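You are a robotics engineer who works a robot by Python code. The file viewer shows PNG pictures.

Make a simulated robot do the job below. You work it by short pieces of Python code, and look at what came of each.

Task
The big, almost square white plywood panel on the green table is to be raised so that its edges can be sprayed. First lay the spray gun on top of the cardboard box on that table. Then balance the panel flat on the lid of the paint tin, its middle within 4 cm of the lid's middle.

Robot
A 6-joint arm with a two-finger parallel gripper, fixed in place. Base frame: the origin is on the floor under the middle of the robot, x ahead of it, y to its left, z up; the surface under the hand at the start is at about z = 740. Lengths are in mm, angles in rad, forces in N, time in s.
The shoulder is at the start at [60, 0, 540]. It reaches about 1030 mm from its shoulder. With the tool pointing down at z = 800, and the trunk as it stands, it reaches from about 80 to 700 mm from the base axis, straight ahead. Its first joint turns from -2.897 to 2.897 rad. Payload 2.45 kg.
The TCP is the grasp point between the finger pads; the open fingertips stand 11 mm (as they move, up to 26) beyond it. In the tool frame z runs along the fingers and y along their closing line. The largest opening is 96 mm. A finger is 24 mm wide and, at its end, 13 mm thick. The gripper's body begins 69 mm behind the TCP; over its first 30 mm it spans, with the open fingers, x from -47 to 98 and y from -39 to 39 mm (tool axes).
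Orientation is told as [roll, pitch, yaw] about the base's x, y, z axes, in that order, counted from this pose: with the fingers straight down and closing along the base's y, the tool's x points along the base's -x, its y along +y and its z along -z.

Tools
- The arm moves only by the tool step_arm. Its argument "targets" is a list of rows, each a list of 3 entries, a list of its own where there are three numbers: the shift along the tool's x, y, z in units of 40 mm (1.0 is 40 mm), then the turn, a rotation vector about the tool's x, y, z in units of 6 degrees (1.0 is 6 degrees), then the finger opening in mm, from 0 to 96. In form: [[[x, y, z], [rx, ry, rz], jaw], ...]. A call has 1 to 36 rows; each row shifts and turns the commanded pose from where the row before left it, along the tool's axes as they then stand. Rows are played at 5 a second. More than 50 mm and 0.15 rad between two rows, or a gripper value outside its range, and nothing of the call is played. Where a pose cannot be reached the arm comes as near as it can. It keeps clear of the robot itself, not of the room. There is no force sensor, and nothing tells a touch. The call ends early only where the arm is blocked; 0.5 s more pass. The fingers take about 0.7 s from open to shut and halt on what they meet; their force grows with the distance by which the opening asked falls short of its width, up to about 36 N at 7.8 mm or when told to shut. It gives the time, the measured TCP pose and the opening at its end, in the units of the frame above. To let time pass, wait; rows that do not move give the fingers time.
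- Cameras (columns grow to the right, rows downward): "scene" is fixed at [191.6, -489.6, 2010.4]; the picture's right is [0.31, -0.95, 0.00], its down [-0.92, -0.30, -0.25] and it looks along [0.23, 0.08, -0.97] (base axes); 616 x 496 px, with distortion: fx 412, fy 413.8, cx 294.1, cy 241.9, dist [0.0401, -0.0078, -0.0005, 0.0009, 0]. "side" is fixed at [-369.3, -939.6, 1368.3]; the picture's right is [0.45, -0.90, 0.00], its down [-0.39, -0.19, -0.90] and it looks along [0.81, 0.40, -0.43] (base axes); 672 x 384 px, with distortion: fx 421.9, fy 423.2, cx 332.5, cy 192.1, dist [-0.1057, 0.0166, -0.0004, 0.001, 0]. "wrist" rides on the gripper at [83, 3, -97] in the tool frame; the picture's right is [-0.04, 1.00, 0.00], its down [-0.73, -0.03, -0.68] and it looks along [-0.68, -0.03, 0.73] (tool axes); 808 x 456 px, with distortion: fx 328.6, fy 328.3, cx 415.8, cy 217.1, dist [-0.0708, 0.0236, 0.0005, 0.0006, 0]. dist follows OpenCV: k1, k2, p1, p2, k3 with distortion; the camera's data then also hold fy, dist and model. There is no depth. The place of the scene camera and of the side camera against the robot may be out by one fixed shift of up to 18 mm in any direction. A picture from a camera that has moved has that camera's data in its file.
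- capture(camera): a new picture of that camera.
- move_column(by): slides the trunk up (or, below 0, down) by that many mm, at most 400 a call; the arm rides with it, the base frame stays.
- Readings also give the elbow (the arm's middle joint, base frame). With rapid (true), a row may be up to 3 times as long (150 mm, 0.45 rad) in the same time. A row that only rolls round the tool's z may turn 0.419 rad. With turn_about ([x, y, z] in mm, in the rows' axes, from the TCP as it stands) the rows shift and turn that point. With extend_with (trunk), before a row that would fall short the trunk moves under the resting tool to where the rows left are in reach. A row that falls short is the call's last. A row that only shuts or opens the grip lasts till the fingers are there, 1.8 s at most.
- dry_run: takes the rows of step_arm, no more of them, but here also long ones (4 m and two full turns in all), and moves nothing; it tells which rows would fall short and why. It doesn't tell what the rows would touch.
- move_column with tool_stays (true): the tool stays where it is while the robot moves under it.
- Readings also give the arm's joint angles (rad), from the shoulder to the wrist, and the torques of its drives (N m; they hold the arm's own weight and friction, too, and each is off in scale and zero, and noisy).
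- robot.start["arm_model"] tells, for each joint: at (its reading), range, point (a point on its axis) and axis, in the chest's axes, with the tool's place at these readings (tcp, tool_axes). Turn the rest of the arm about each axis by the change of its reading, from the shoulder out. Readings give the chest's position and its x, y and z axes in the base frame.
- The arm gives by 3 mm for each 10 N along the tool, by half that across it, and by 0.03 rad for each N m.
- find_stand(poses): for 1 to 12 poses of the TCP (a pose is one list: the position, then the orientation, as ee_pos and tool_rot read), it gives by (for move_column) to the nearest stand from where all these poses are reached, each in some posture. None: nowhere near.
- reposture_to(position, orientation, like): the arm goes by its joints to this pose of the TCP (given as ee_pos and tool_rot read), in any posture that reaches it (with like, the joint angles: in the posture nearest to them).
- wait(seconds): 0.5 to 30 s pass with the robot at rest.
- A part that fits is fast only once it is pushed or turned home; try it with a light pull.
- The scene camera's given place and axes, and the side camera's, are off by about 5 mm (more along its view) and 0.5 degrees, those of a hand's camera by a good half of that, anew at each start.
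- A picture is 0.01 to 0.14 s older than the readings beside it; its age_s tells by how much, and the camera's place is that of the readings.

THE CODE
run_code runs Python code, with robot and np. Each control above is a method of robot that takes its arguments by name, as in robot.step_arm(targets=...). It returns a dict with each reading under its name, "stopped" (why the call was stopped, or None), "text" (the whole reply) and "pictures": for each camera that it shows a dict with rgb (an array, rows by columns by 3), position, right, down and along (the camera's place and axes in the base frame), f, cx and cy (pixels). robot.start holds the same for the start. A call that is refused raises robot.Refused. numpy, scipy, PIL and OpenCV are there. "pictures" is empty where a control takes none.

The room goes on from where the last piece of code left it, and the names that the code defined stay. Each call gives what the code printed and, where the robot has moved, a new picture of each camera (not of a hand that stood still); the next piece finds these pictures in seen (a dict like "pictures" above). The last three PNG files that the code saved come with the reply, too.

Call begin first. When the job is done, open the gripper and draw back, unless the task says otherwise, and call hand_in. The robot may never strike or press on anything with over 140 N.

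Request:
begin()

```text
The code runs in /workdir/runs/start0.
t: 0.0
ee_pos: [479.6, -96.8, 847.7]
tool_rot: [-0.002, 0.0, -0.001]
opening: 96.0
joint angles: [0.227, 0.051, 0.0, 1.319, 0.0, 1.772, -0.227]
joint torques: [1.19, -13.07, 0.06, -10.49, 0.03, 0.01, -0.13]
elbow: [119.7, -14.2, 952.5]
trunk travel left (down, up): [-75.0, 75.0]
chest position: [0.4, -0.9, 540.3]
chest axes: [[1.0, 0.0, 0.0], [0.0, 1.0, 0.0], [0.0, 0.0, 1.0]]
at 0 s; pictures: scene, wrist, side
```

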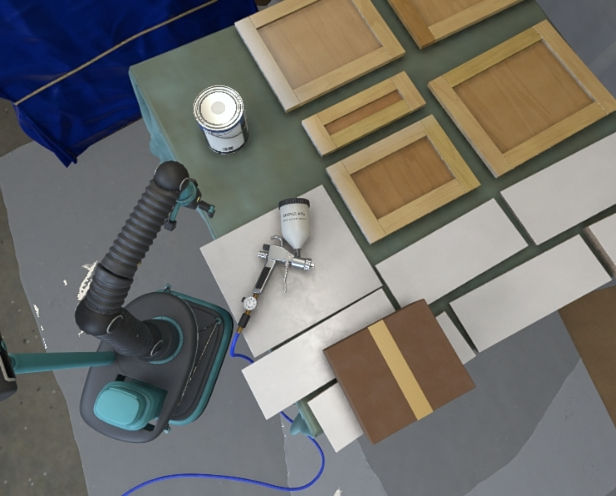

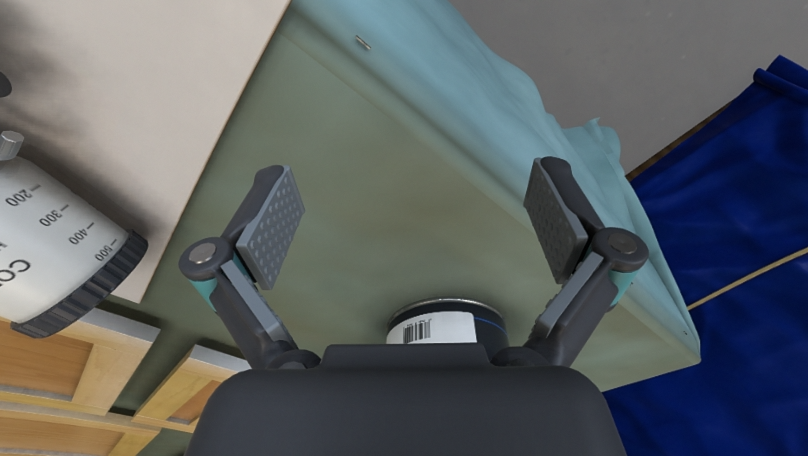

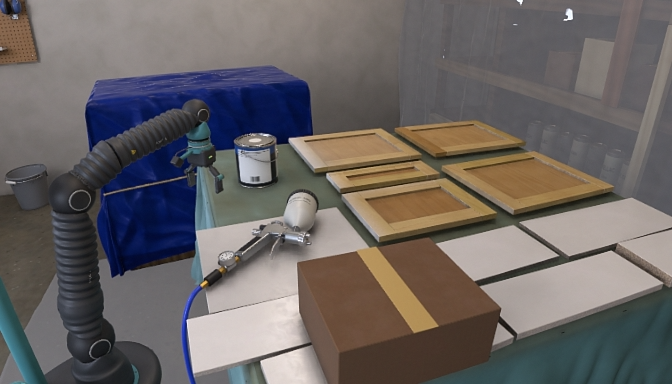

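```python
import numpy as np, cv2, json
from PIL import Image
s=robot.start
for k,v in s.items():
    if k!='pictures': print(k, v)
for k,p in s['pictures'].items():
    print(k,{a:(b if a!='rgb' else b.shape) for a,b in p.items()})
def crop(p,box,sc,name):
    im=Image.fromarray(p['rgb'] if isinstance(p,dict) else p).crop(box)
    im=im.resize((int(im.width*sc),int(im.height*sc)),Image.LANCZOS); im.save(name)
crop(s['pictures']['scene'],(170,160,490,470),3.5,'a.png')
crop(s['pictures']['side'],(160,100,520,384),3.5,'b.png')
```

```text
stopped None
text t: 0.0
ee_pos: [479.6, -96.8, 847.7]
tool_rot: [-0.002, 0.0, -0.001]
opening: 96.0
joint angles: [0.227, 0.051, 0.0, 1.319, 0.0, 1.772, -0.227]
joint torques: [1.19, -13.07, 0.06, -10.49, 0.03, 0.01, -0.13]
elbow: [119.7, -14.2, 952.5]
trunk travel left (down, up): [-75.0, 75.0]
chest position: [0.4, -0.9, 540.3]
chest axes: [[1.0, 0.0, 0.0], [0.0, 1.0, 0.0], [0.0, 0.0, 1.0]]
t 0.0
ee_pos [479.6, -96.8, 847.7]
tool_rot [-0.002, 0.0, -0.001]
opening 96.0
joint angles [0.227, 0.051, 0.0, 1.319, 0.0, 1.772, -0.227]
joint torques [1.19, -13.07, 0.06, -10.49, 0.03, 0.01, -0.13]
elbow [119.7, -14.2, 952.5]
trunk travel left (down, up) [-75.0, 75.0]
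chest position [0.4, -0.9, 540.3]
chest axes [[1.0, 0.0, 0.0], [0.0, 1.0, 0.0], [0.0, 0.0, 1.0]]
arm_model {'at': [0.22759, 0.05096, 0.0, 1.31877, 0.0, 1.77186, -0.22759], 'range': [[-2.86234, 2.86234], [-1.46608, 2.05949], [0.0, 0.0], [0.03491, 2.56563], [-2.86234, 2.86234], [-2.00713, 2.00713], [-3.00197, 3.00197]], 'point': [[60.0, 0.0, -174.9], [60.0, 0.0, 0.1], [66.2, -1.5, 124.7], [119.6, -13.9, 413.5], [229.1, -39.2, 477.3], [478.4, -96.9, 529.4], [478.4, -96.9, 459.4]], 'axis': [[0.0, 0.0, -1.0], [0.2256, 0.9742, 0.0001], [0.0, 0.0, 0.0], [0.2256, 0.9742, 0.0001], [0.9546, -0.2211, 0.1997], [0.2256, 0.9742, 0.0], [0.0, 0.0, -1.0]], 'slides': [False, False, False, False, False, False, False], 'tcp': [478.4, -96.9, 307.8], 'tool_axes': [[-1.0, 0.0, 0.0], [0.0, 1.0, 0.0], [0.0, 0.0, -1.0]]}
scene {'position': array([ 191.6, -489.6, 2010.4]), 'right': array([ 0.3115, -0.9503,  0.    ]), 'down': array([-0.9209, -0.3019, -0.2465]), 'along': array([ 0.2342,  0.0768, -0.9691]), 'f': 412.0, 'cx': 294.1, 'cy': 241.9, 'fy': 413.8, 'dist': array([ 0.0401, -0.0078, -0.0005,  0.0009,  0.    ]), 'model': 'radial', 'age_s': 0.098, 'rgb': (496, 616, 3)}
wrist {'position': array([395.4, -93. , 946.4]), 'right': array([ 3.990e-02,  9.992e-01, -2.000e-04]), 'down': array([ 0.7327, -0.029 ,  0.6799]), 'along': array([ 0.6794, -0.0273, -0.7333]), 'f': 328.6, 'cx': 415.8, 'cy': 217.1, 'fy': 328.3, 'dist': array([-0.0708,  0.0236,  0.0005,  0.0006,  0.    ]), 'model': 'radial', 'age_s': 0.124, 'rgb': (456, 808, 3)}
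side {'position': array([-369.3, -939.6, 1368.3]), 'right': array([ 0.4458, -0.8951,  0.    ]), 'down': array([-0.3875, -0.193 , -0.9015]), 'along': array([ 0.8069,  0.4019, -0.4328]), 'f': 421.9, 'cx': 332.5, 'cy': 192.1, 'fy': 423.2, 'dist': array([-0.1057,  0.0166, -0.0004,  0.001 ,  0.    ]), 'model': 'radial', 'age_s': 0.108, 'rgb': (384, 672, 3)}
at 0 s; pictures: a.png, b.png
```

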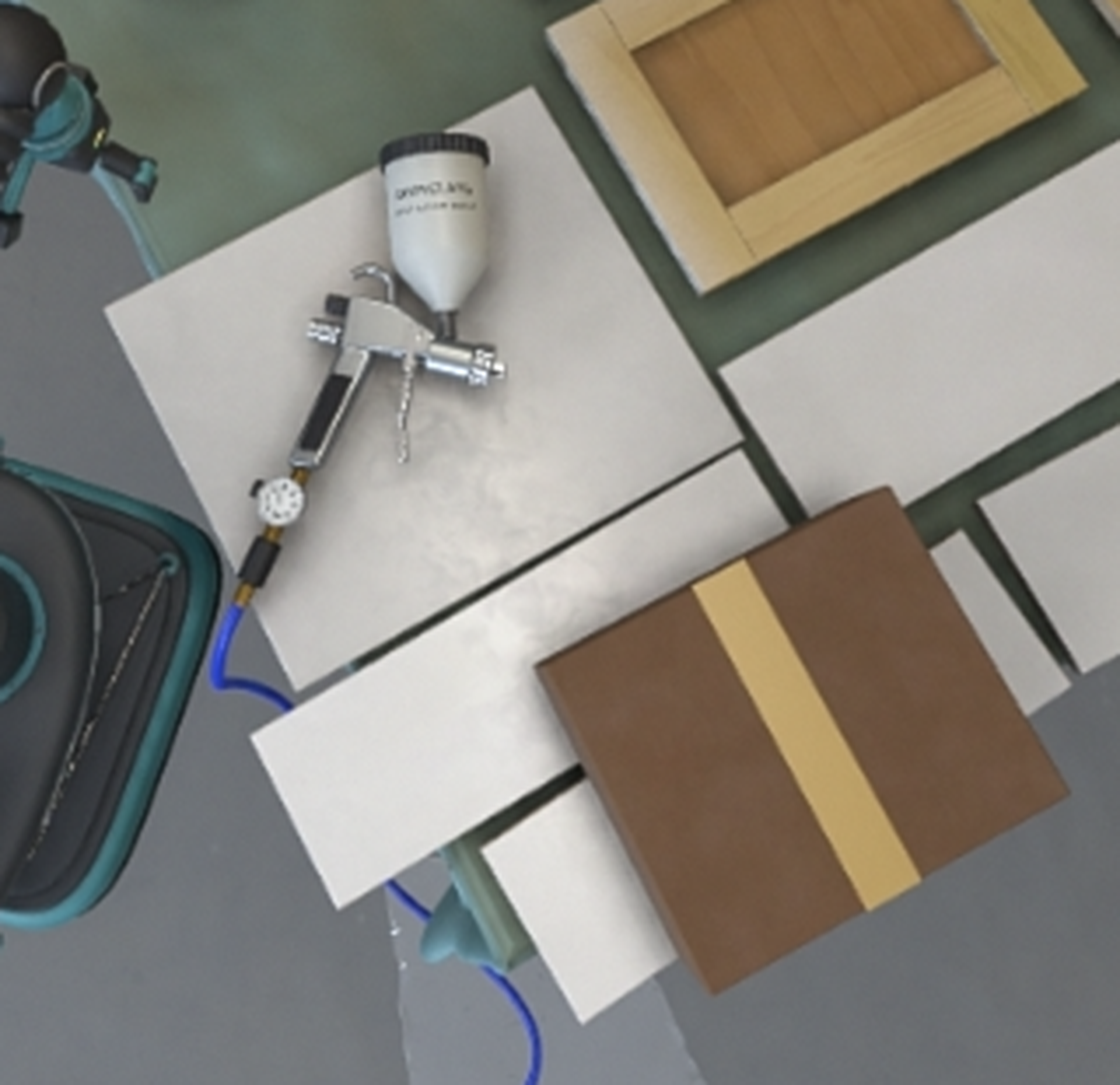

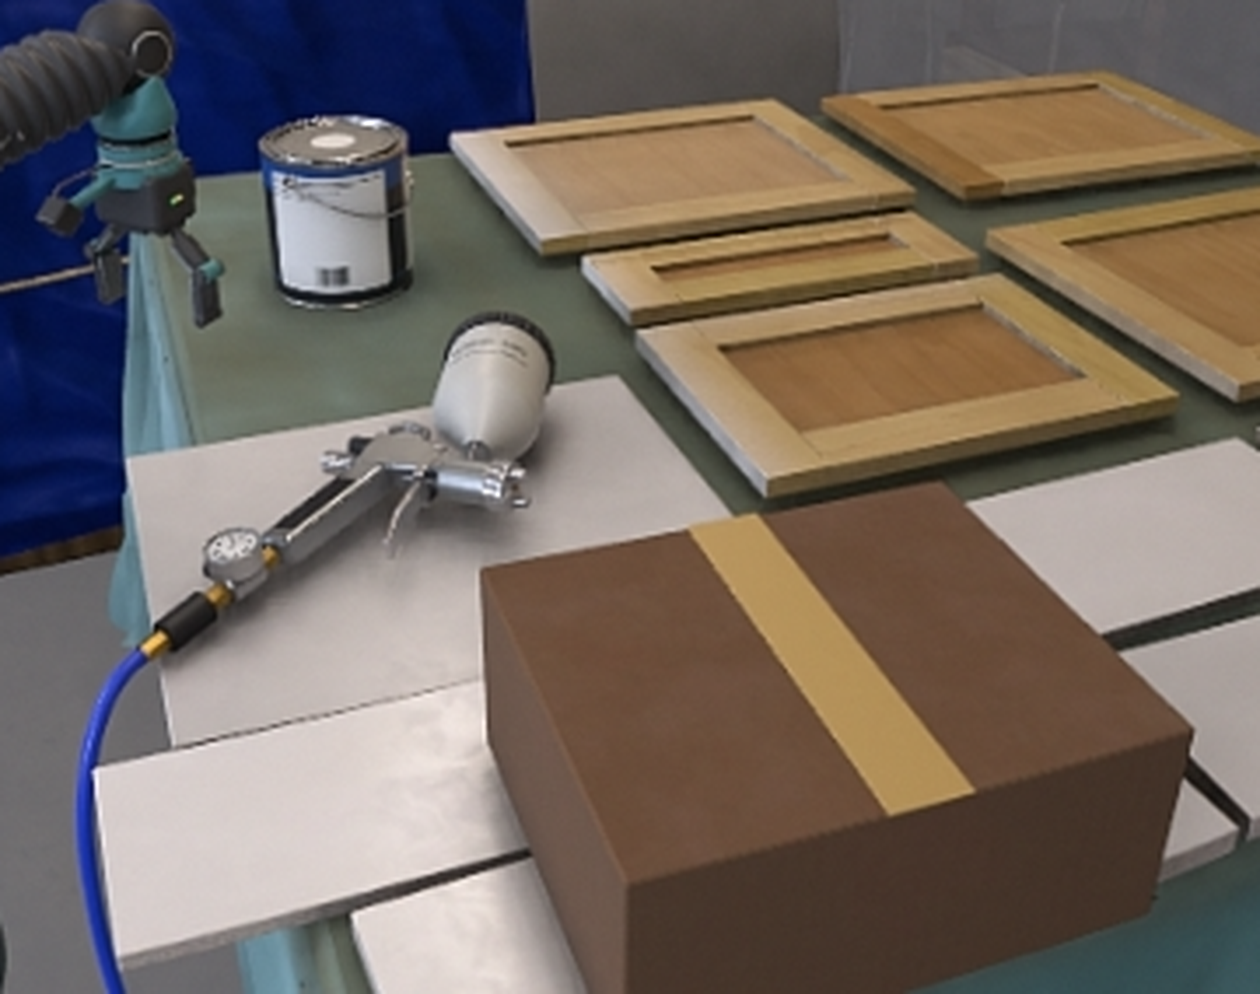

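```python
from scipy.spatial.transform import Rotation as Rot
np.set_printoptions(precision=1,suppress=True,linewidth=160)
def Kof(p): return np.array([[p['f'],0,p['cx']],[0,p.get('fy',p['f']),p['cy']],[0,0,1.]])
def Rof(p): return np.array([p['right'],p['down'],p['along']])
def ray(p,uv):
    n=cv2.undistortPointsIter(np.array([[uv]],float),Kof(p),np.array(p['dist'],float),None,None,(3,100,1e-9))[0,0]
    d=Rof(p).T@np.array([n[0],n[1],1.]); return np.array(p['position'],float),d/np.linalg.norm(d)
def proj(p,X):
    X=np.atleast_2d(np.array(X,float)); c=(X-p['position'])@Rof(p).T
    uv,_=cv2.projectPoints(c,np.zeros(3),np.zeros(3),Kof(p),np.array(p['dist'],float)); return uv[:,0]
def onz(p,uv,z):
    o,d=ray(p,uv); return o+d*(z-o[2])/d[2]
def tri(*obs):
    A=np.zeros((3,3));b=np.zeros(3);rs=[]
    for p,uv in obs:
        o,d=ray(p,uv);M=np.eye(3)-np.outer(d,d);A+=M;b+=M@o;rs.append((o,M))
    X=np.linalg.solve(A,b); return X,np.array([np.linalg.norm(M@(X-o)) for o,M in rs])
S0=s['pictures']['scene'];D0=s['pictures']['side'];W0=s['pictures']['wrist']
A=lambda x,y:(170+(x+.5)/3.5-.5,160+(y+.5)/3.5-.5)
B=lambda x,y:(160+(x+.5)/3.5-.5,100+(y+.5)/3.5-.5)
pts={'panel NL':(A(105,310),B(127,460)),'panel FL':(A(532,87),B(619,376)),'box1':(A(537,666),B(482,570)),'box2':(A(890,486),B(942,483)),'box3':(A(1070,793),B(1192,730)),'box4':(A(714,995),B(628,884)),
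'strip1':(A(251,738),B(95,772)),'strip2':(A(339,909),B(109,958)),'gauge':(A(281,501),B(233,548)),'trig':(A(403,460),B(390,553)),'nozzle':(A(506,371),B(524,490)),'hose':(A(240,606),B(142,655)),'knob':(A(308,329),B(323,462)),
'tin':((218.5,105),B(333,141)),'neck':(A(447,315),B(477,446))}
for k,(a,b) in pts.items(): print(k,*tri((S0,a),(D0,b)))
for k,a in {'NL':A(105,310),'FL':A(532,87),'FR':A(746,440),'NR':A(298,691)}.items(): print(k,onz(S0,a,750))
print(onz(W0,(139,302),750))
crop(S0,(170,60,290,180),8,'a.png')
crop(D0,(220,115,300,205),10,'b.png')
```

```text
panel NL [ 388.  -113.5  740. ] [3.1 3.1]
panel FL [ 712.6 -414.8  737.7] [0.3 0.3]
box1 [ 211.8 -567.8  884.9] [4.5 4.5]
box2 [ 422.3 -781.6  885.3] [2.3 2.3]
box3 [ 246.  -954.2  890. ] [3.2 3.2]
box4 [  36.3 -747.6  892.5] [0.7 0.7]
strip1 [  85.4 -366.7  752.6] [4.1 4.1]
strip2 [ -16.6 -476.9  756. ] [1.1 1.1]
gauge [ 272.8 -328.4  789. ] [2.5 2.5]
trig [ 339.1 -413.9  771.1] [2.2 2.2]
nozzle [ 435.8 -472.6  786.5] [0.8 0.8]
hose [ 181.4 -320.9  757.1] [2.7 2.7]
knob [ 421.5 -296.8  770.3] [0.9 0.9]
tin [801.1 -44.4 882.1] [1.1 1.1]
neck [ 467.2 -411.   791. ] [1.4 1.4]
NL [ 384.4 -114.2  750. ]
FL [ 707.3 -415.2  750. ]
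FR [ 450.8 -690.8  750. ]
NR [ 129.6 -388.2  750. ]
[ 696.4 -420.4  750. ]
at 0 s; pictures: a.png, b.png
```

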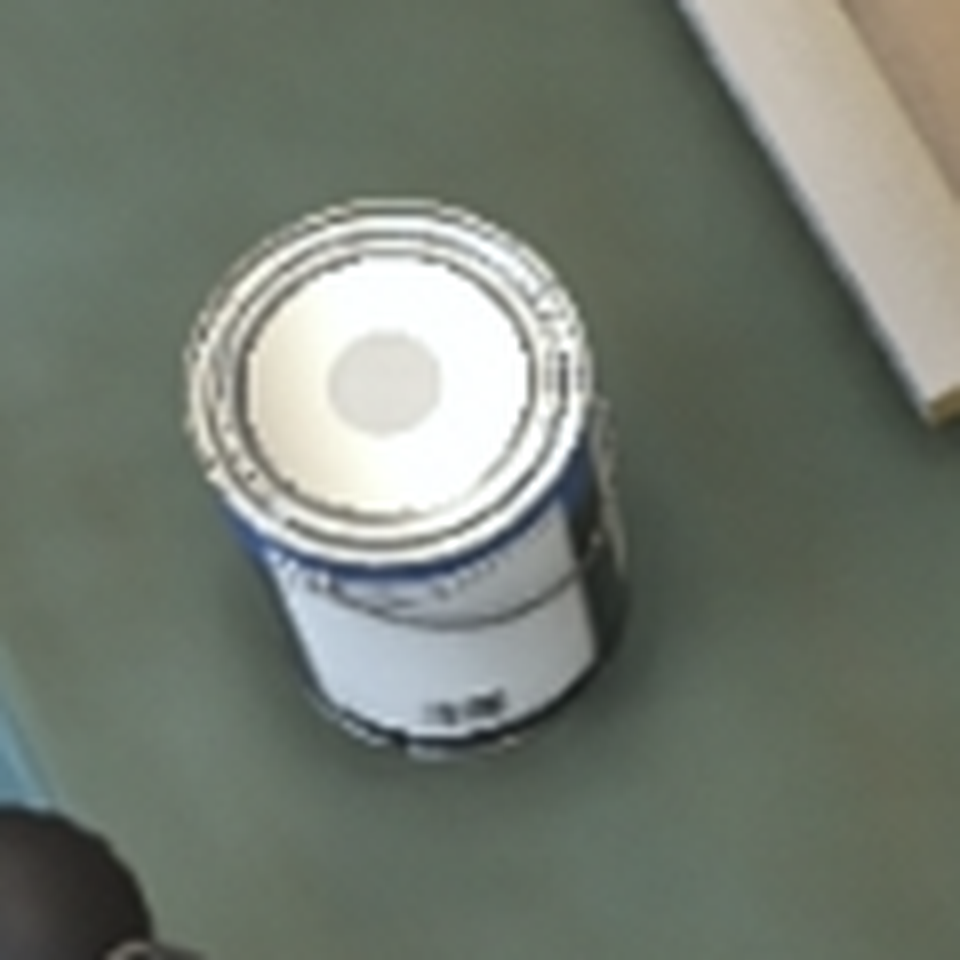

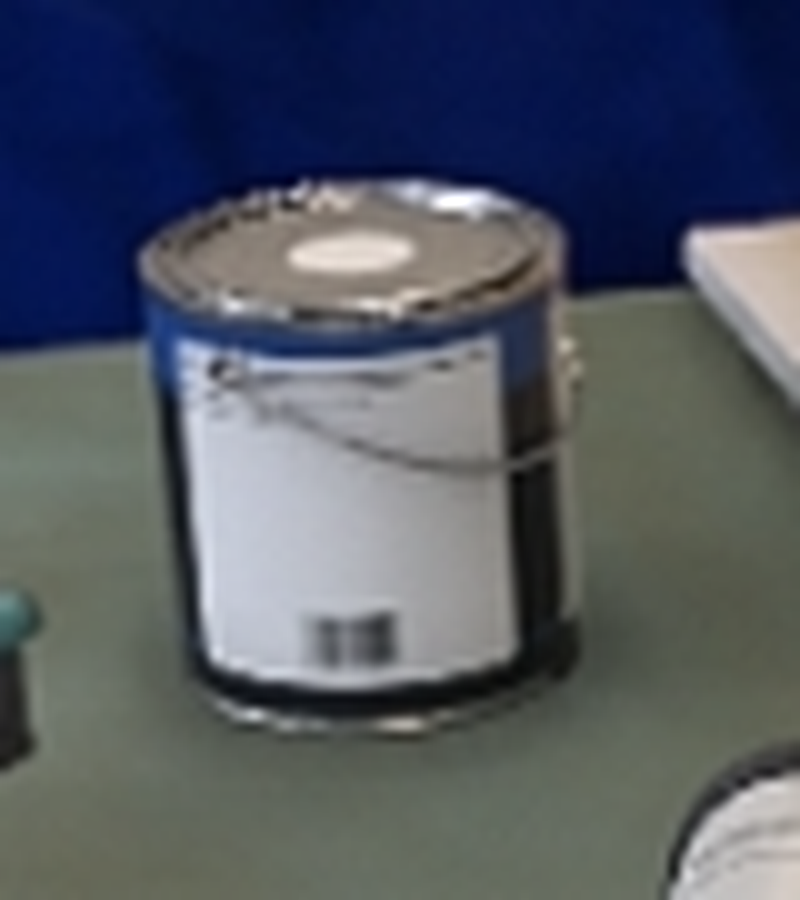

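```python
R0=np.diag([-1.,1,-1])
def R_of(rpy): return Rot.from_euler('xyz',rpy).as_matrix()@R0
def rpy_of(R): return Rot.from_matrix(R@R0).as_euler('xyz')
def Rz(d): return Rot.from_euler('z',d,degrees=True).as_matrix()
def Ry(d): return Rot.from_euler('y',d,degrees=True).as_matrix()
def Rx(d): return Rot.from_euler('x',d,degrees=True).as_matrix()
st={'p':np.array([478.8,-97.,848.]),'R':R0.copy(),'jaw':96,'last':s}
def rows_to(p0,Ra,p1,Rb,jaw,v=25,w=5,ease=True):
    rv=Rot.from_matrix(Ra.T@Rb).as_rotvec(); d=np.array(p1,float)-p0
    n=max(1,int(np.ceil(max(np.linalg.norm(d)/v,np.degrees(np.linalg.norm(rv))/w))))
    wt=np.ones(n)
    if ease and n>=2: wt=np.concatenate([[1/3,2/3],np.ones(n-2),[2/3,1/3]])
    u=np.concatenate([[0],np.cumsum(wt)/wt.sum()]); rows=[]
    for a,b in zip(u[:-1],u[1:]):
        Rc=Ra@Rot.from_rotvec(rv*a).as_matrix()
        rows.append([list(map(float,Rc.T@d*(b-a)/40)),list(map(float,np.degrees(rv*(b-a))/6)),float(jaw)])
    return rows
def show(r):
    st['last']=r
    p=np.array(r['ee_pos']);R=R_of(r['tool_rot'])
    print('t',r['t'],'pos',r['ee_pos'],'rot',r['tool_rot'],'open',r['opening'],'stopped',r['stopped'])
    print('   err',p-st['p'],np.degrees(Rot.from_matrix(R@st['R'].T).as_rotvec()),'q',r['joint angles'],'tq',r['joint torques'],'trunk',r.get('trunk travel left (down, up)'))
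def go(p=None,R=None,jaw=None,v=25,w=5,ease=True,**kw):
    p=st['p'] if p is None else np.array(p,float); R=st['R'] if R is None else R; jaw=st['jaw'] if jaw is None else jaw
    rows=rows_to(st['p'],st['R'],p,R,jaw,v,w,ease)
    for i in range(0,len(rows),36):
        r=robot.step_arm(targets=rows[i:i+36],**kw)
        if r['stopped']: break
    st.update(p=p.copy(),R=R.copy(),jaw=jaw); show(r)
    if r['stopped']:
        print(r['text']); st.update(p=np.array(r['ee_pos']),R=R_of(r['tool_rot'])); raise RuntimeError('stopped')
    return r
def dry(*poses):
    p,R=st['p'],st['R'];rows=[]
    for q,Q in poses:
        rows+=rows_to(p,R,q,Q,st['jaw'],1e4,1e4,False);p,R=np.array(q,float),Q
    r=robot.dry_run(targets=rows);print(r['text']);return r
def cap(c):
    return robot.capture(camera=c)['pictures'][c]
go([479,-97,1000])
dry(([330,-350,1000],Rz(-10)@Ry(20)@R0))
```

```text
t 1.5 pos [478.0, -95.1, 925.2] rot [-0.002, -0.004, 0.0] open 96.0 stopped None
   err [ -1.    1.9 -74.8] [-0.1 -0.2 -0. ] q [0.225, 0.143, 0.0, 0.983, 0.0, 2.012, -0.225] tq [1.56, -14.39, -0.11, -9.29, 0.04, 0.08, -0.14] trunk [-75.0, 75.0]
would fall short: row 1 (row 1: joint 5 at its end (1 is at the shoulder); short by 282.0 mm and 0.384 rad; no clear posture reaches the last pose from here; it does with the tool turned by [-0.209, -0.157, 0.07] rad about the base axes; with extend_with the robot looks for a place from which the rows are in reach)
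at 2 s; pictures: scene, wrist, side
```

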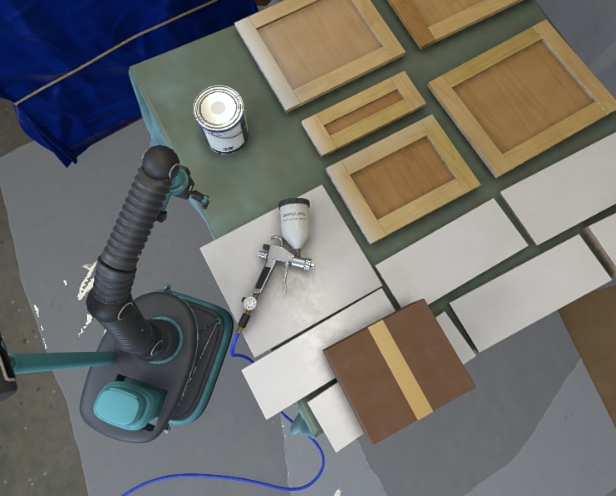

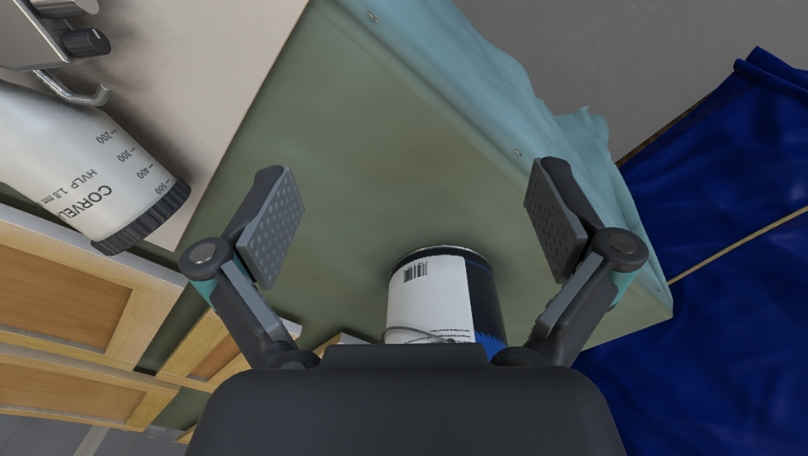

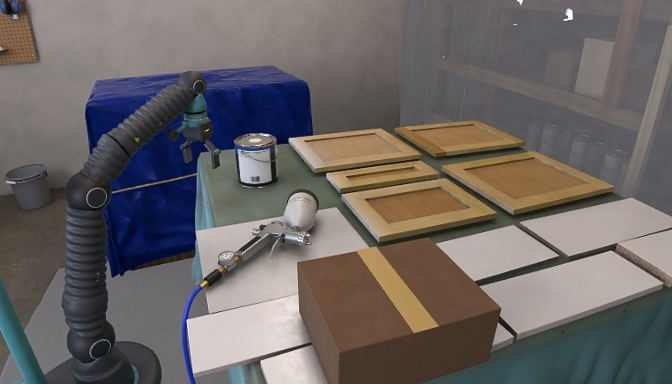

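```python
print(st['last']['text'])
am=s['arm_model']
from scipy.optimize import least_squares
AX=np.array(am['axis']);PT=np.array(am['point']);Q0=np.array(am['at']);RG=np.array(am['range'])
TA=np.array(am['tool_axes']).T; TCP0=np.array(am['tcp'])
J=[0,1,3,4,5,6]
def fk(q,cz=540.3,allp=False):
    R=np.eye(3);t=np.zeros(3);P=[]
    for i in J:
        P.append(R@PT[i]+t)
        a=AX[i]/np.linalg.norm(AX[i]);Ri=Rot.from_rotvec(a*(q[i]-Q0[i])).as_matrix()
        t=R@(PT[i]-Ri@PT[i])+t;R=R@Ri
    c=np.array([0.4,-0.9,cz])
    if allp: return R@TCP0+t+c,R@TA,np.array(P)+c,
    return R@TCP0+t+c,R@TA
print(fk(st['last']['joint angles']))
def ik(p,R,cz=540.3,q0=None):
    q0=np.array(st['last']['joint angles'] if q0 is None else q0,float)
    def f(x):
        q=np.zeros(7);q[J]=x;a,b=fk(q,cz);return np.concatenate([(a-p),300*Rot.from_matrix(b@R.T).as_rotvec()])
    r=least_squares(f,q0[J],method='lm');q=np.zeros(7);q[J]=r.x
    return q,np.linalg.norm(r.fun),min(np.min((q-RG[:,0])[J]),np.min((RG[:,1]-q)[J]))
np.set_printoptions(precision=3)
for p in [(400,-350,780),(400,-350,900),(400,-350,1000),(250,-750,930),(250,-750,980)]:
    print(p,ik(np.array(p),R0,615))
```

```text
t: 1.5
ee_pos: [478.0, -95.1, 925.2]
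tool_rot: [-0.002, -0.004, 0.0]
opening: 96.0
joint angles: [0.225, 0.143, 0.0, 0.983, 0.0, 2.012, -0.225]
joint torques: [1.56, -14.39, -0.11, -9.29, 0.04, 0.08, -0.14]
elbow: [159.6, -25.8, 947.0]
out of reach, approached as far as the arm can: row 5 (row 5: joint 5 at its end (1 is at the shoulder); short by 9.0 mm and 0.0 rad)
joints allow a turn about the tool's z of: [3.142, -2.793]
trunk travel left (down, up): [-75.0, 75.0]
chest position: [0.4, -0.9, 540.3]
chest axes: [[1.0, 0.0, -0.0001], [0.0, 1.0, 0.0], [0.0001, 0.0, 1.0]]
(array([478.7, -96.7, 926.2]), array([[-1.,  0.,  0.],
       [ 0.,  1., -0.],
       [-0., -0., -1.]]))
(400, -350, 780) (array([ 0.799,  0.149,  0.   ,  1.575, -0.   ,  1.418, -0.799]), np.float64(1.1834601834016966e-13), np.float64(0.5891764519262801))
(400, -350, 900) (array([ 0.799,  0.184,  0.   ,  1.216, -0.   ,  1.742, -0.799]), np.float64(3.4464787060190026e-13), np.float64(0.2651076917820885))
(400, -350, 1000) (array([ 0.799,  0.335,  0.   ,  0.712, -0.   ,  2.095, -0.799]), np.float64(2.307485296847761e-13), np.float64(-0.08777416413649686))
(250, -750, 930) (array([ 1.323,  0.843,  0.   ,  0.2  ,  0.   ,  1.885, -1.323]), np.float64(115.0454087508421), np.float64(0.12258571706162624))
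(250, -750, 980) (array([ 1.323,  0.794,  0.   ,  0.2  ,  0.   ,  1.886, -1.323]), np.float64(140.33781338856528), np.float64(0.12147509904195641))
at 2 s; pictures: none, as the robot has not moved
```

```python
def sync():
    r=st['last'];st.update(p=np.array(r['ee_pos']),R=R_of(r['tool_rot']))
_go=go
def go(p=None,R=None,jaw=None,v=25,w=5,ease=True,**kw):
    p=st['p'] if p is None else np.array(p,float); R=st['R'] if R is None else R; jaw=st['jaw'] if jaw is None else jaw
    rows=rows_to(st['p'],st['R'],p,R,jaw,v,w,ease)
    for i in range(0,len(rows),36):
        r=robot.step_arm(targets=rows[i:i+36],**kw)
        bad=r['stopped'] or 'out of reach' in r['text']
        if bad: break
    st.update(p=p.copy(),R=R.copy(),jaw=jaw); show(r)
    if bad:
        print(r['text']); sync(); raise RuntimeError('stopped')
    return r
np.set_printoptions(precision=2)
sync()
r=robot.move_column(by=75);show(r);sync()
dry(([400,-330,950],R0))
go([400,-330,950],R0)
W1=cap('wrist')
```

```text
t 3.0 pos [478.3, -95.1, 1000.2] rot [0.0, -0.002, 0.0] open 96.0 stopped None
   err [ 0.3  0.  75. ] [0.11 0.11 0.  ] q [0.225, 0.143, 0.0, 0.986, 0.0, 2.011, -0.225] tq [1.24, -14.71, 0.05, -9.63, 0.0, 0.08, -0.15] trunk [-150.0, 0.0]
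every row is in reach
t 6.0 pos [400.6, -330.6, 949.9] rot [0.0, -0.004, 0.0] open 96.0 stopped None
   err [ 0.6 -0.6 -0.1] [ 0.   -0.23  0.  ] q [0.773, 0.199, 0.0, 1.058, 0.002, 1.883, -0.771] tq [1.42, -16.33, -0.02, -9.93, -0.1, -0.11, -0.13] trunk [-150.0, 0.0]
at 6 s; pictures: scene, wrist, side
```

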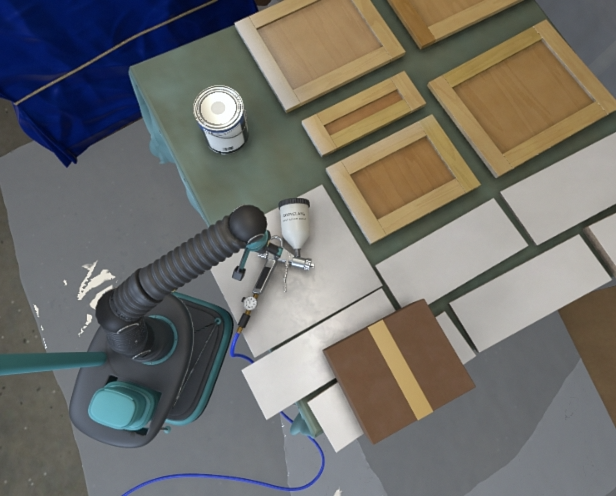

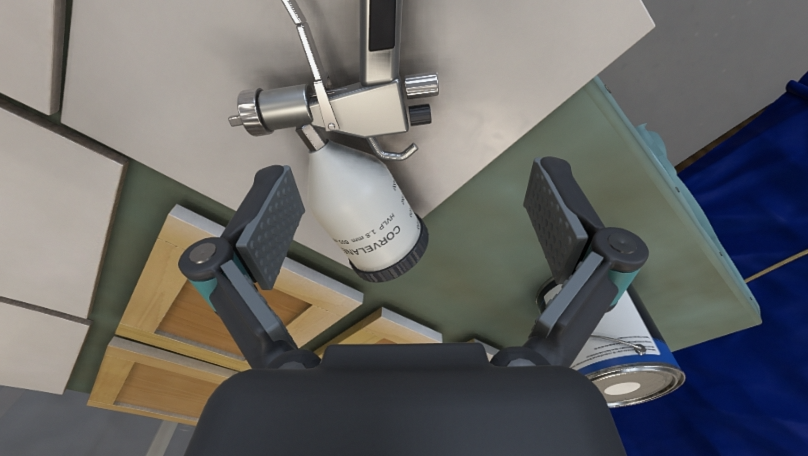

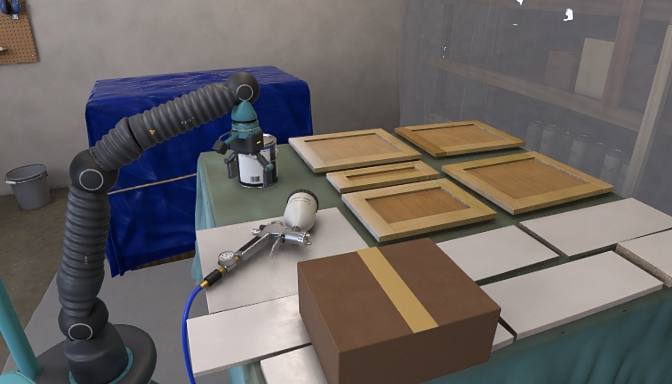

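```python
go([230,-330,900],R0); W2=cap('wrist')
go([300,-400,900],R0); W3=cap('wrist')
for n,W in (('a',W1),('b',W2),('c',W3)): crop(W,(0,0,808,456),2,n+'.png')
```

```text
t 8.5 pos [231.7, -331.9, 901.3] rot [0.0, -0.004, 0.0] open 96.0 stopped None
   err [ 1.7 -1.9  1.3] [ 0.   -0.23  0.  ] q [1.096, -0.103, 0.0, 1.545, 0.003, 1.698, -1.096] tq [0.49, -9.21, -0.37, -10.96, -0.09, 0.08, -0.07] trunk [-150.0, 0.0]
t 10.0 pos [300.7, -400.8, 900.7] rot [0.0, 0.0, 0.0] open 96.0 stopped None
   err [ 0.7 -0.8  0.7] [0. 0. 0.] q [1.031, 0.131, 0.0, 1.283, 0.002, 1.728, -1.03] tq [0.75, -15.87, 0.05, -10.56, 0.06, -0.08, -0.09] trunk [-150.0, 0.0]
at 10 s; pictures: scene, wrist, side, a.png, b.png, c.png
```

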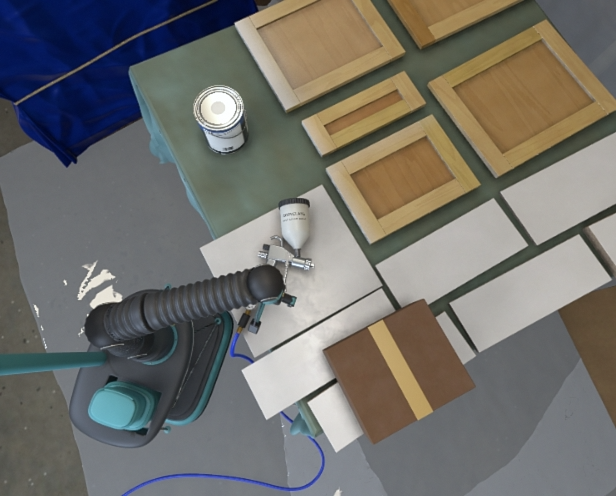

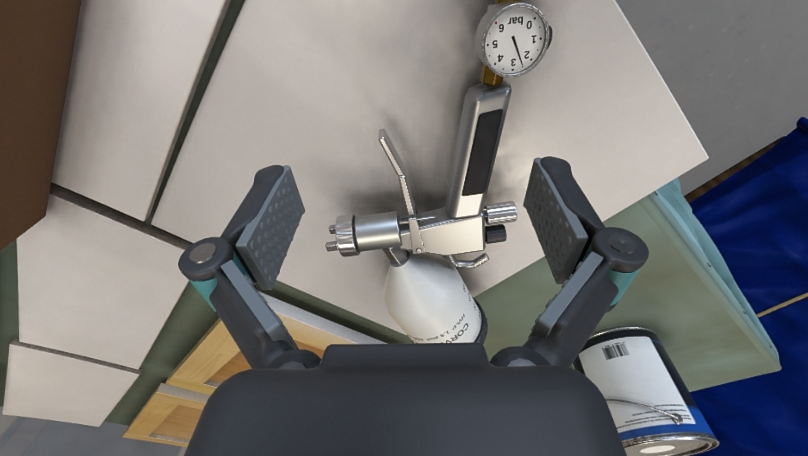

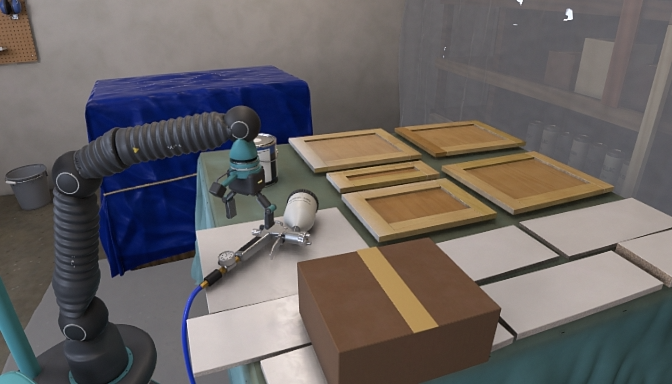

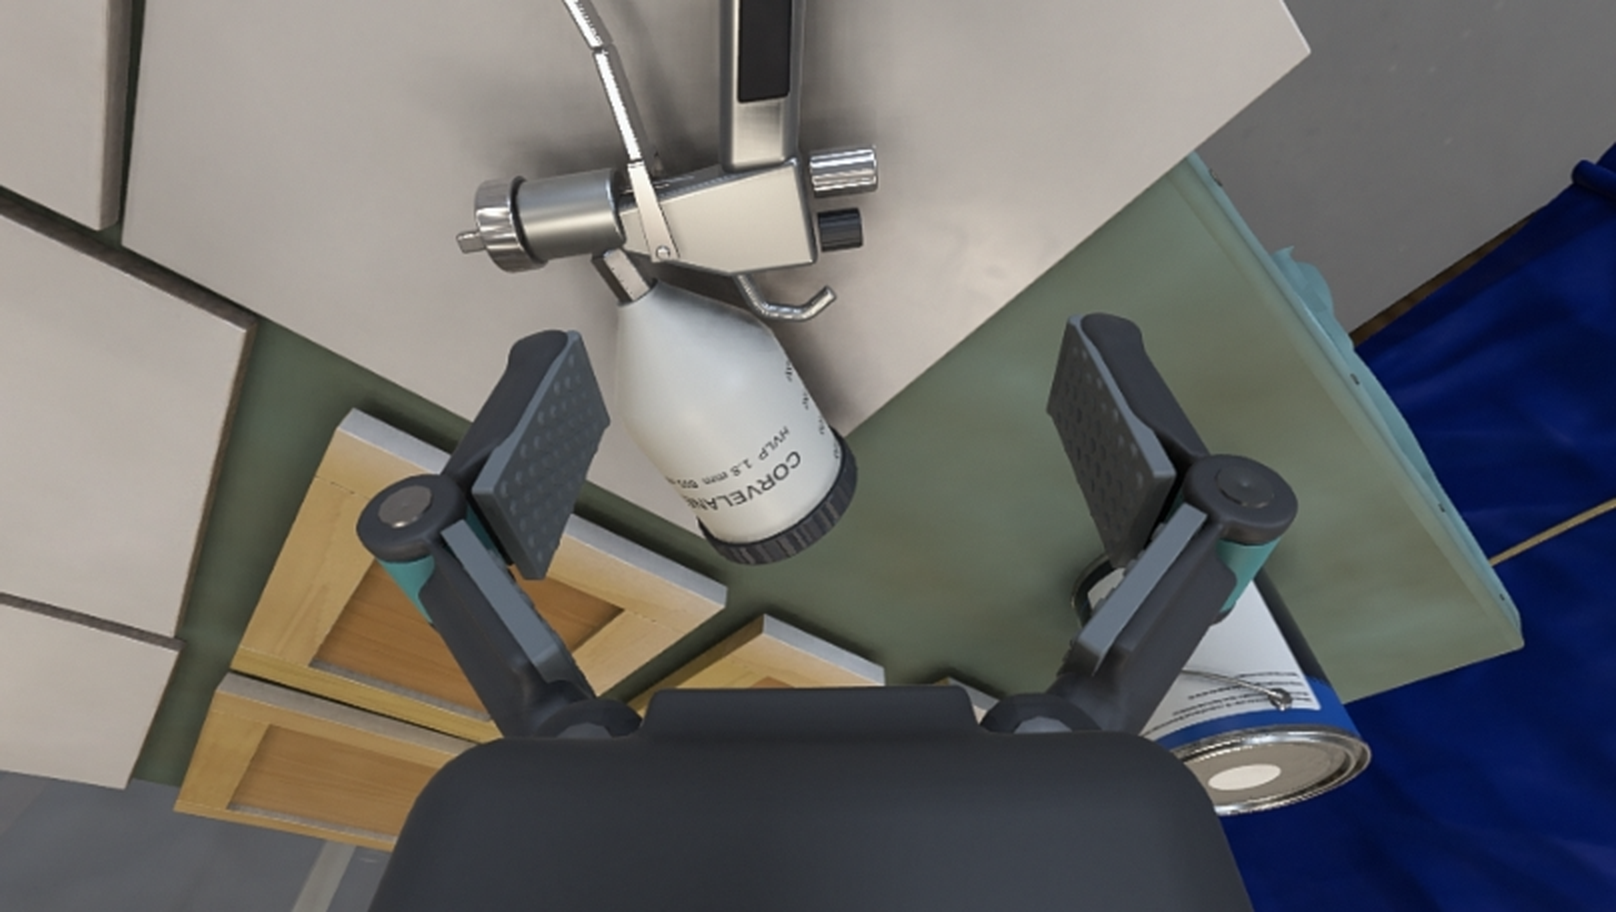

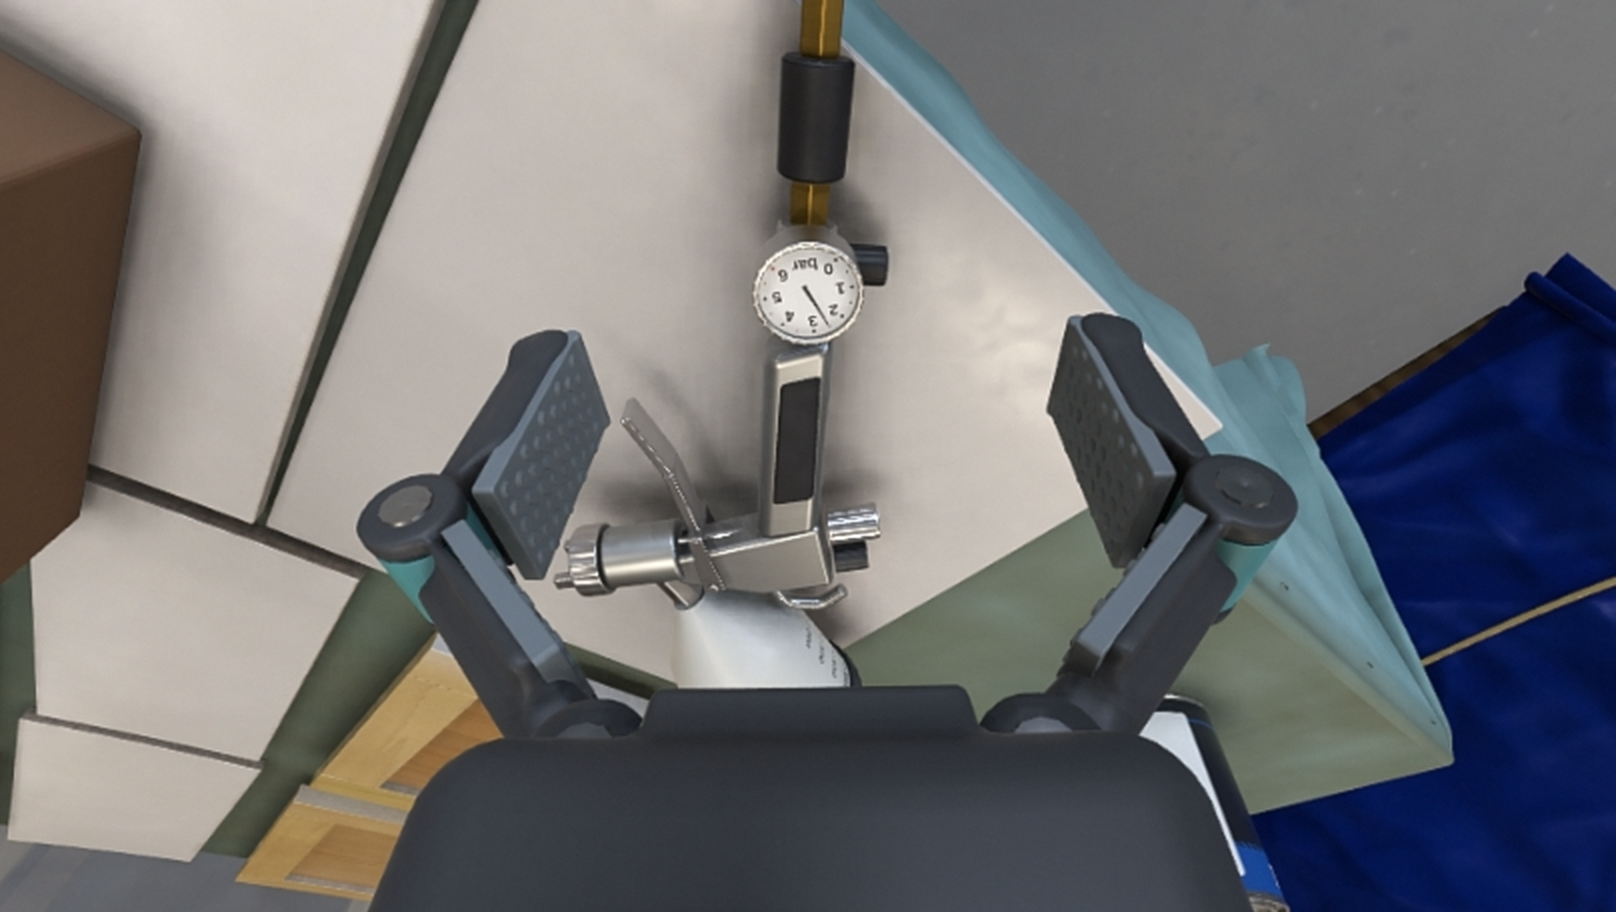

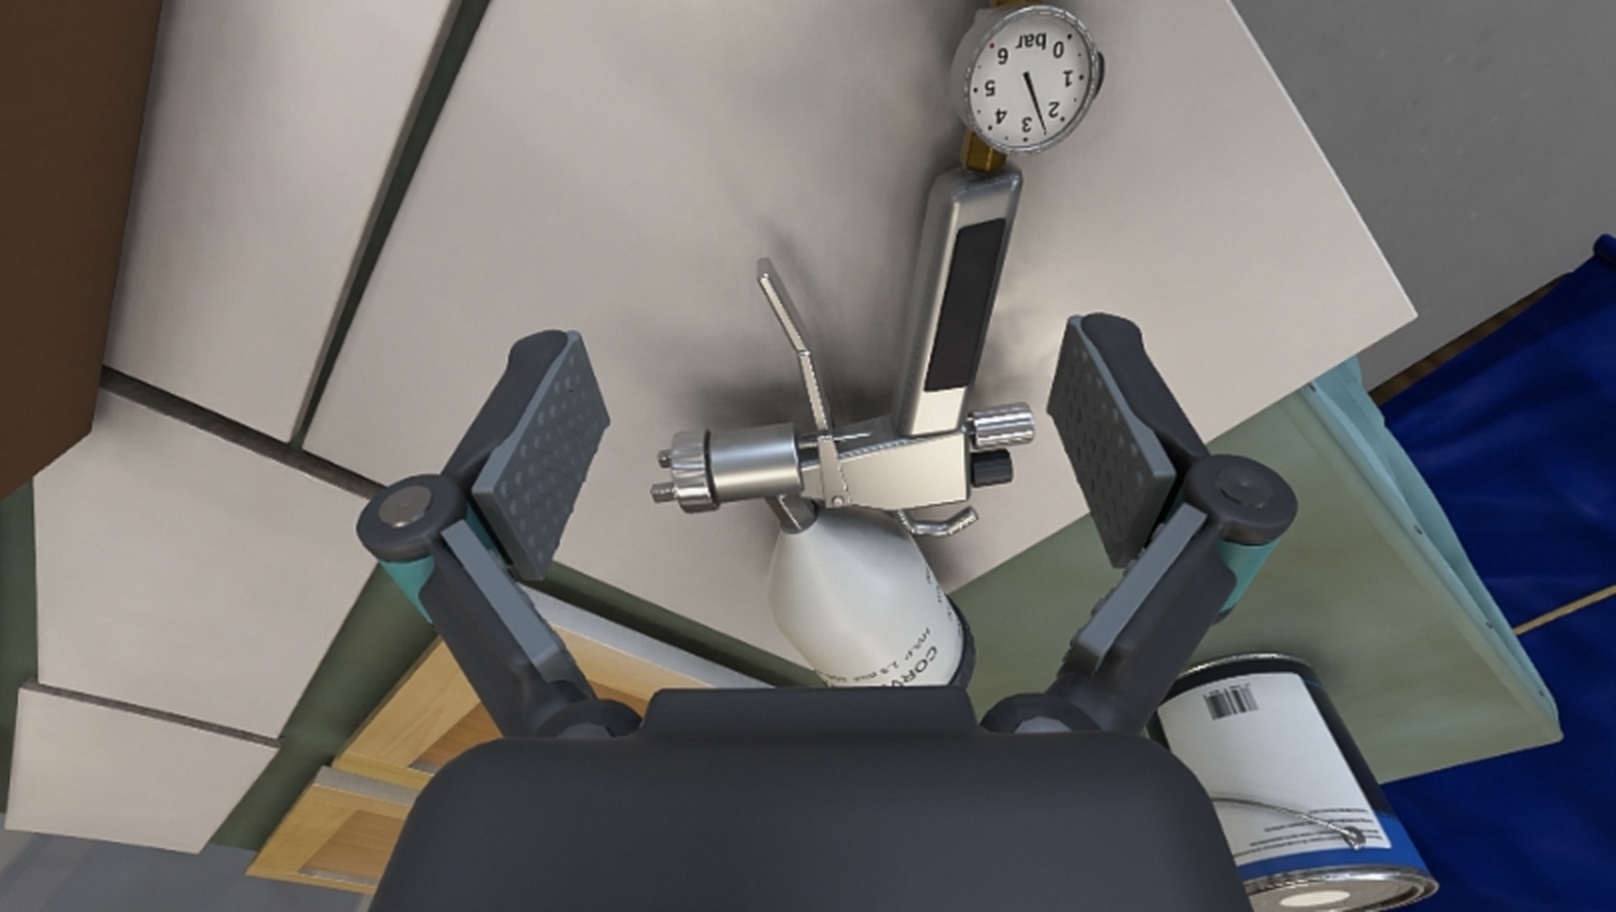

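```python
np.set_printoptions(precision=1)
H=lambda x,y:((x+.5)/2-.5,(y+.5)/2-.5)
P={'gripTopL':[(W1,H(738,101)),(W2,H(774,503)),(W3,H(924,391))],
'gripTopR':[(W1,H(789,97)),(W2,H(812,499)),(W3,H(967,387))],
'gripBotL':[(W2,H(781,385)),(W3,H(958,229))],
'gripBotR':[(W2,H(820,377)),(W3,H(1006,218))],
'gauge':[(W2,H(806,288)),(W3,H(1026,75))],
'pivot':[(W1,H(664,252)),(W3,H(838,500))],
'horn':[(W1,H(458,242)),(W2,H(556,581)),(W3,H(652,492))],
'hook':[(W1,H(830,292)),(W2,H(843,590)),(W3,H(972,512))],
'trig':[(W2,H(624,420)),(W3,H(762,277))],
'NL':[(W1,H(1310,51)),(W2,H(1221,427)),(W3,H(1417,315))],
'FR':[(W1,H(122,245)),(W2,H(267,526)),(W3,H(302,448))],
'tin':[(W1,H(1245,777)),(W3,H(1315,898))],
'tabcorner':[(W1,H(1522,645)),(W2,H(1452,763)),(W3,H(1562,738))],
'box1':[(W2,H(141,131)),(S0,A(537,666))],
'stripFL':[(W1,H(105,229)),(W2,H(254,522)),(W3,H(289,444))],
}
for k,o in P.items(): print(k,*tri(*o))
print('scene/side resid')
for k,a,b in (('NL',A(105,310),B(127,460)),('gauge',A(281,501),B(233,548)),('tin',(218.1,107.6),(254.7,139.7))):
    X=tri(*P[k])[0]; Y,e=tri((S0,a),(D0,b)); print(k,X,Y,Y-X,e)
print(onz(W0,(139,302),745))
```

```text
gripTopL [ 387.9 -366.4  788.4] [0.8 0.8 1.3]
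gripTopR [ 388.3 -348.   786.1] [1.3 0.8 1.7]
gripBotL [ 323.7 -357.3  777.7] [0.6 0.6]
gripBotR [ 320.4 -340.4  777.2] [0.7 0.7]
gauge [ 270.9 -342.9  788.1] [0.9 0.9]
pivot [ 442.9 -404.1  797.3] [1. 1.]
horn [ 431.4 -486.4  801. ] [0.3 1.4 1.2]
hook [ 475.8 -336.   779.6] [0.9 1.3 1.6]
trig [ 338.1 -428.7  780.9] [0.5 0.5]
NL [ 386.5 -131.5  745.4] [0.8 0.5 1.1]
FR [ 447.9 -699.7  745.9] [0.3 0.8 1. ]
tin [781.3 -73.7 894.1] [1.1 1.1]
tabcorner [916.  328.4 737.9] [0.8 1.  1.2]
box1 [ 210.3 -572.1  766.9] [0.9 0.9]
stripFL [ 437.2 -696.1  752.1] [1.8 0.2 1.9]
scene/side resid
NL [ 386.5 -131.5  745.4] [ 388.  -113.5  740. ] [ 1.5 18.  -5.3] [3.1 3.1]
gauge [ 270.9 -342.9  788.1] [ 272.8 -328.4  789. ] [ 1.9 14.4  1. ] [2.5 2.5]
tin [781.3 -73.7 894.1] [791.2 -49.5 886.5] [ 9.9 24.2 -7.6] [0.6 0.6]
[ 704.  -428.7  745. ]
at 10 s; pictures: none, as the robot has not moved
```

```python
def tool(yaw,tilt,flip=False,roll=0):
    return Rz(yaw)@Rx(roll)@Ry(-tilt)@R0@(Rz(180) if flip else np.eye(3))
print(tool(0,30)[:,2])
np.set_printoptions(precision=2)
a=(np.array([300,-480,980.]),tool(-100,5));b=(np.array([90,-560,980.]),tool(-60,10))
for p,R in (a,b): print(ik(p,R,615))
go([300,-400,960])
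dry(a,b)
go(*a);W4=cap('wrist')
go(*b);W5=cap('wrist')
for n,W in (('a',W4),('b',W5)): crop(W,(0,0,808,456),2,n+'.png')
```

```text
[ 0.5  0.  -0.9]
(array([ 1.08,  0.41,  0.  ,  0.65, -0.06,  2.01,  0.63]), np.float64(1.2182564921450952e-13), np.float64(0.0015681438493122535))
(array([ 1.55,  0.43,  0.  ,  0.63,  0.09,  1.92, -0.47]), np.float64(6.848600497746399e-14), np.float64(0.08299505644416194))
t 11.4 pos [299.5, -402.2, 959.0] rot [-0.001, -0.003, 0.002] open 96.0 stopped None
   err [-0.5 -2.2 -1. ] [-0.06 -0.17  0.11] q [1.033, 0.192, 0.0, 1.04, 0.002, 1.909, -1.031] tq [0.45, -16.51, -0.02, -9.9, -0.04, -0.15, -0.11] trunk [-150.0, 0.0]
every row is in reach
t 16.5 pos [300.5, -480.7, 980.7] rot [-0.002, -0.09, -1.749] open 96.0 stopped None
   err [ 0.5 -0.7  0.7] [-0.13  0.14 -0.22] q [1.084, 0.422, 0.0, 0.635, -0.063, 2.014, 0.635] tq [0.79, -21.41, -0.04, -9.37, -0.07, -0.04, -0.1] trunk [-150.0, 0.0]
t 19.2 pos [90.1, -559.7, 979.5] rot [-0.003, -0.171, -1.048] open 96.0 stopped None
   err [ 0.1  0.3 -0.5] [ 0.09  0.25 -0.08] q [1.548, 0.44, 0.0, 0.618, 0.086, 1.932, -0.463] tq [1.27, -22.02, -0.1, -8.92, -0.02, -0.23, -0.17] trunk [-150.0, 0.0]
at 19 s; pictures: scene, wrist, side, a.png, b.png
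```

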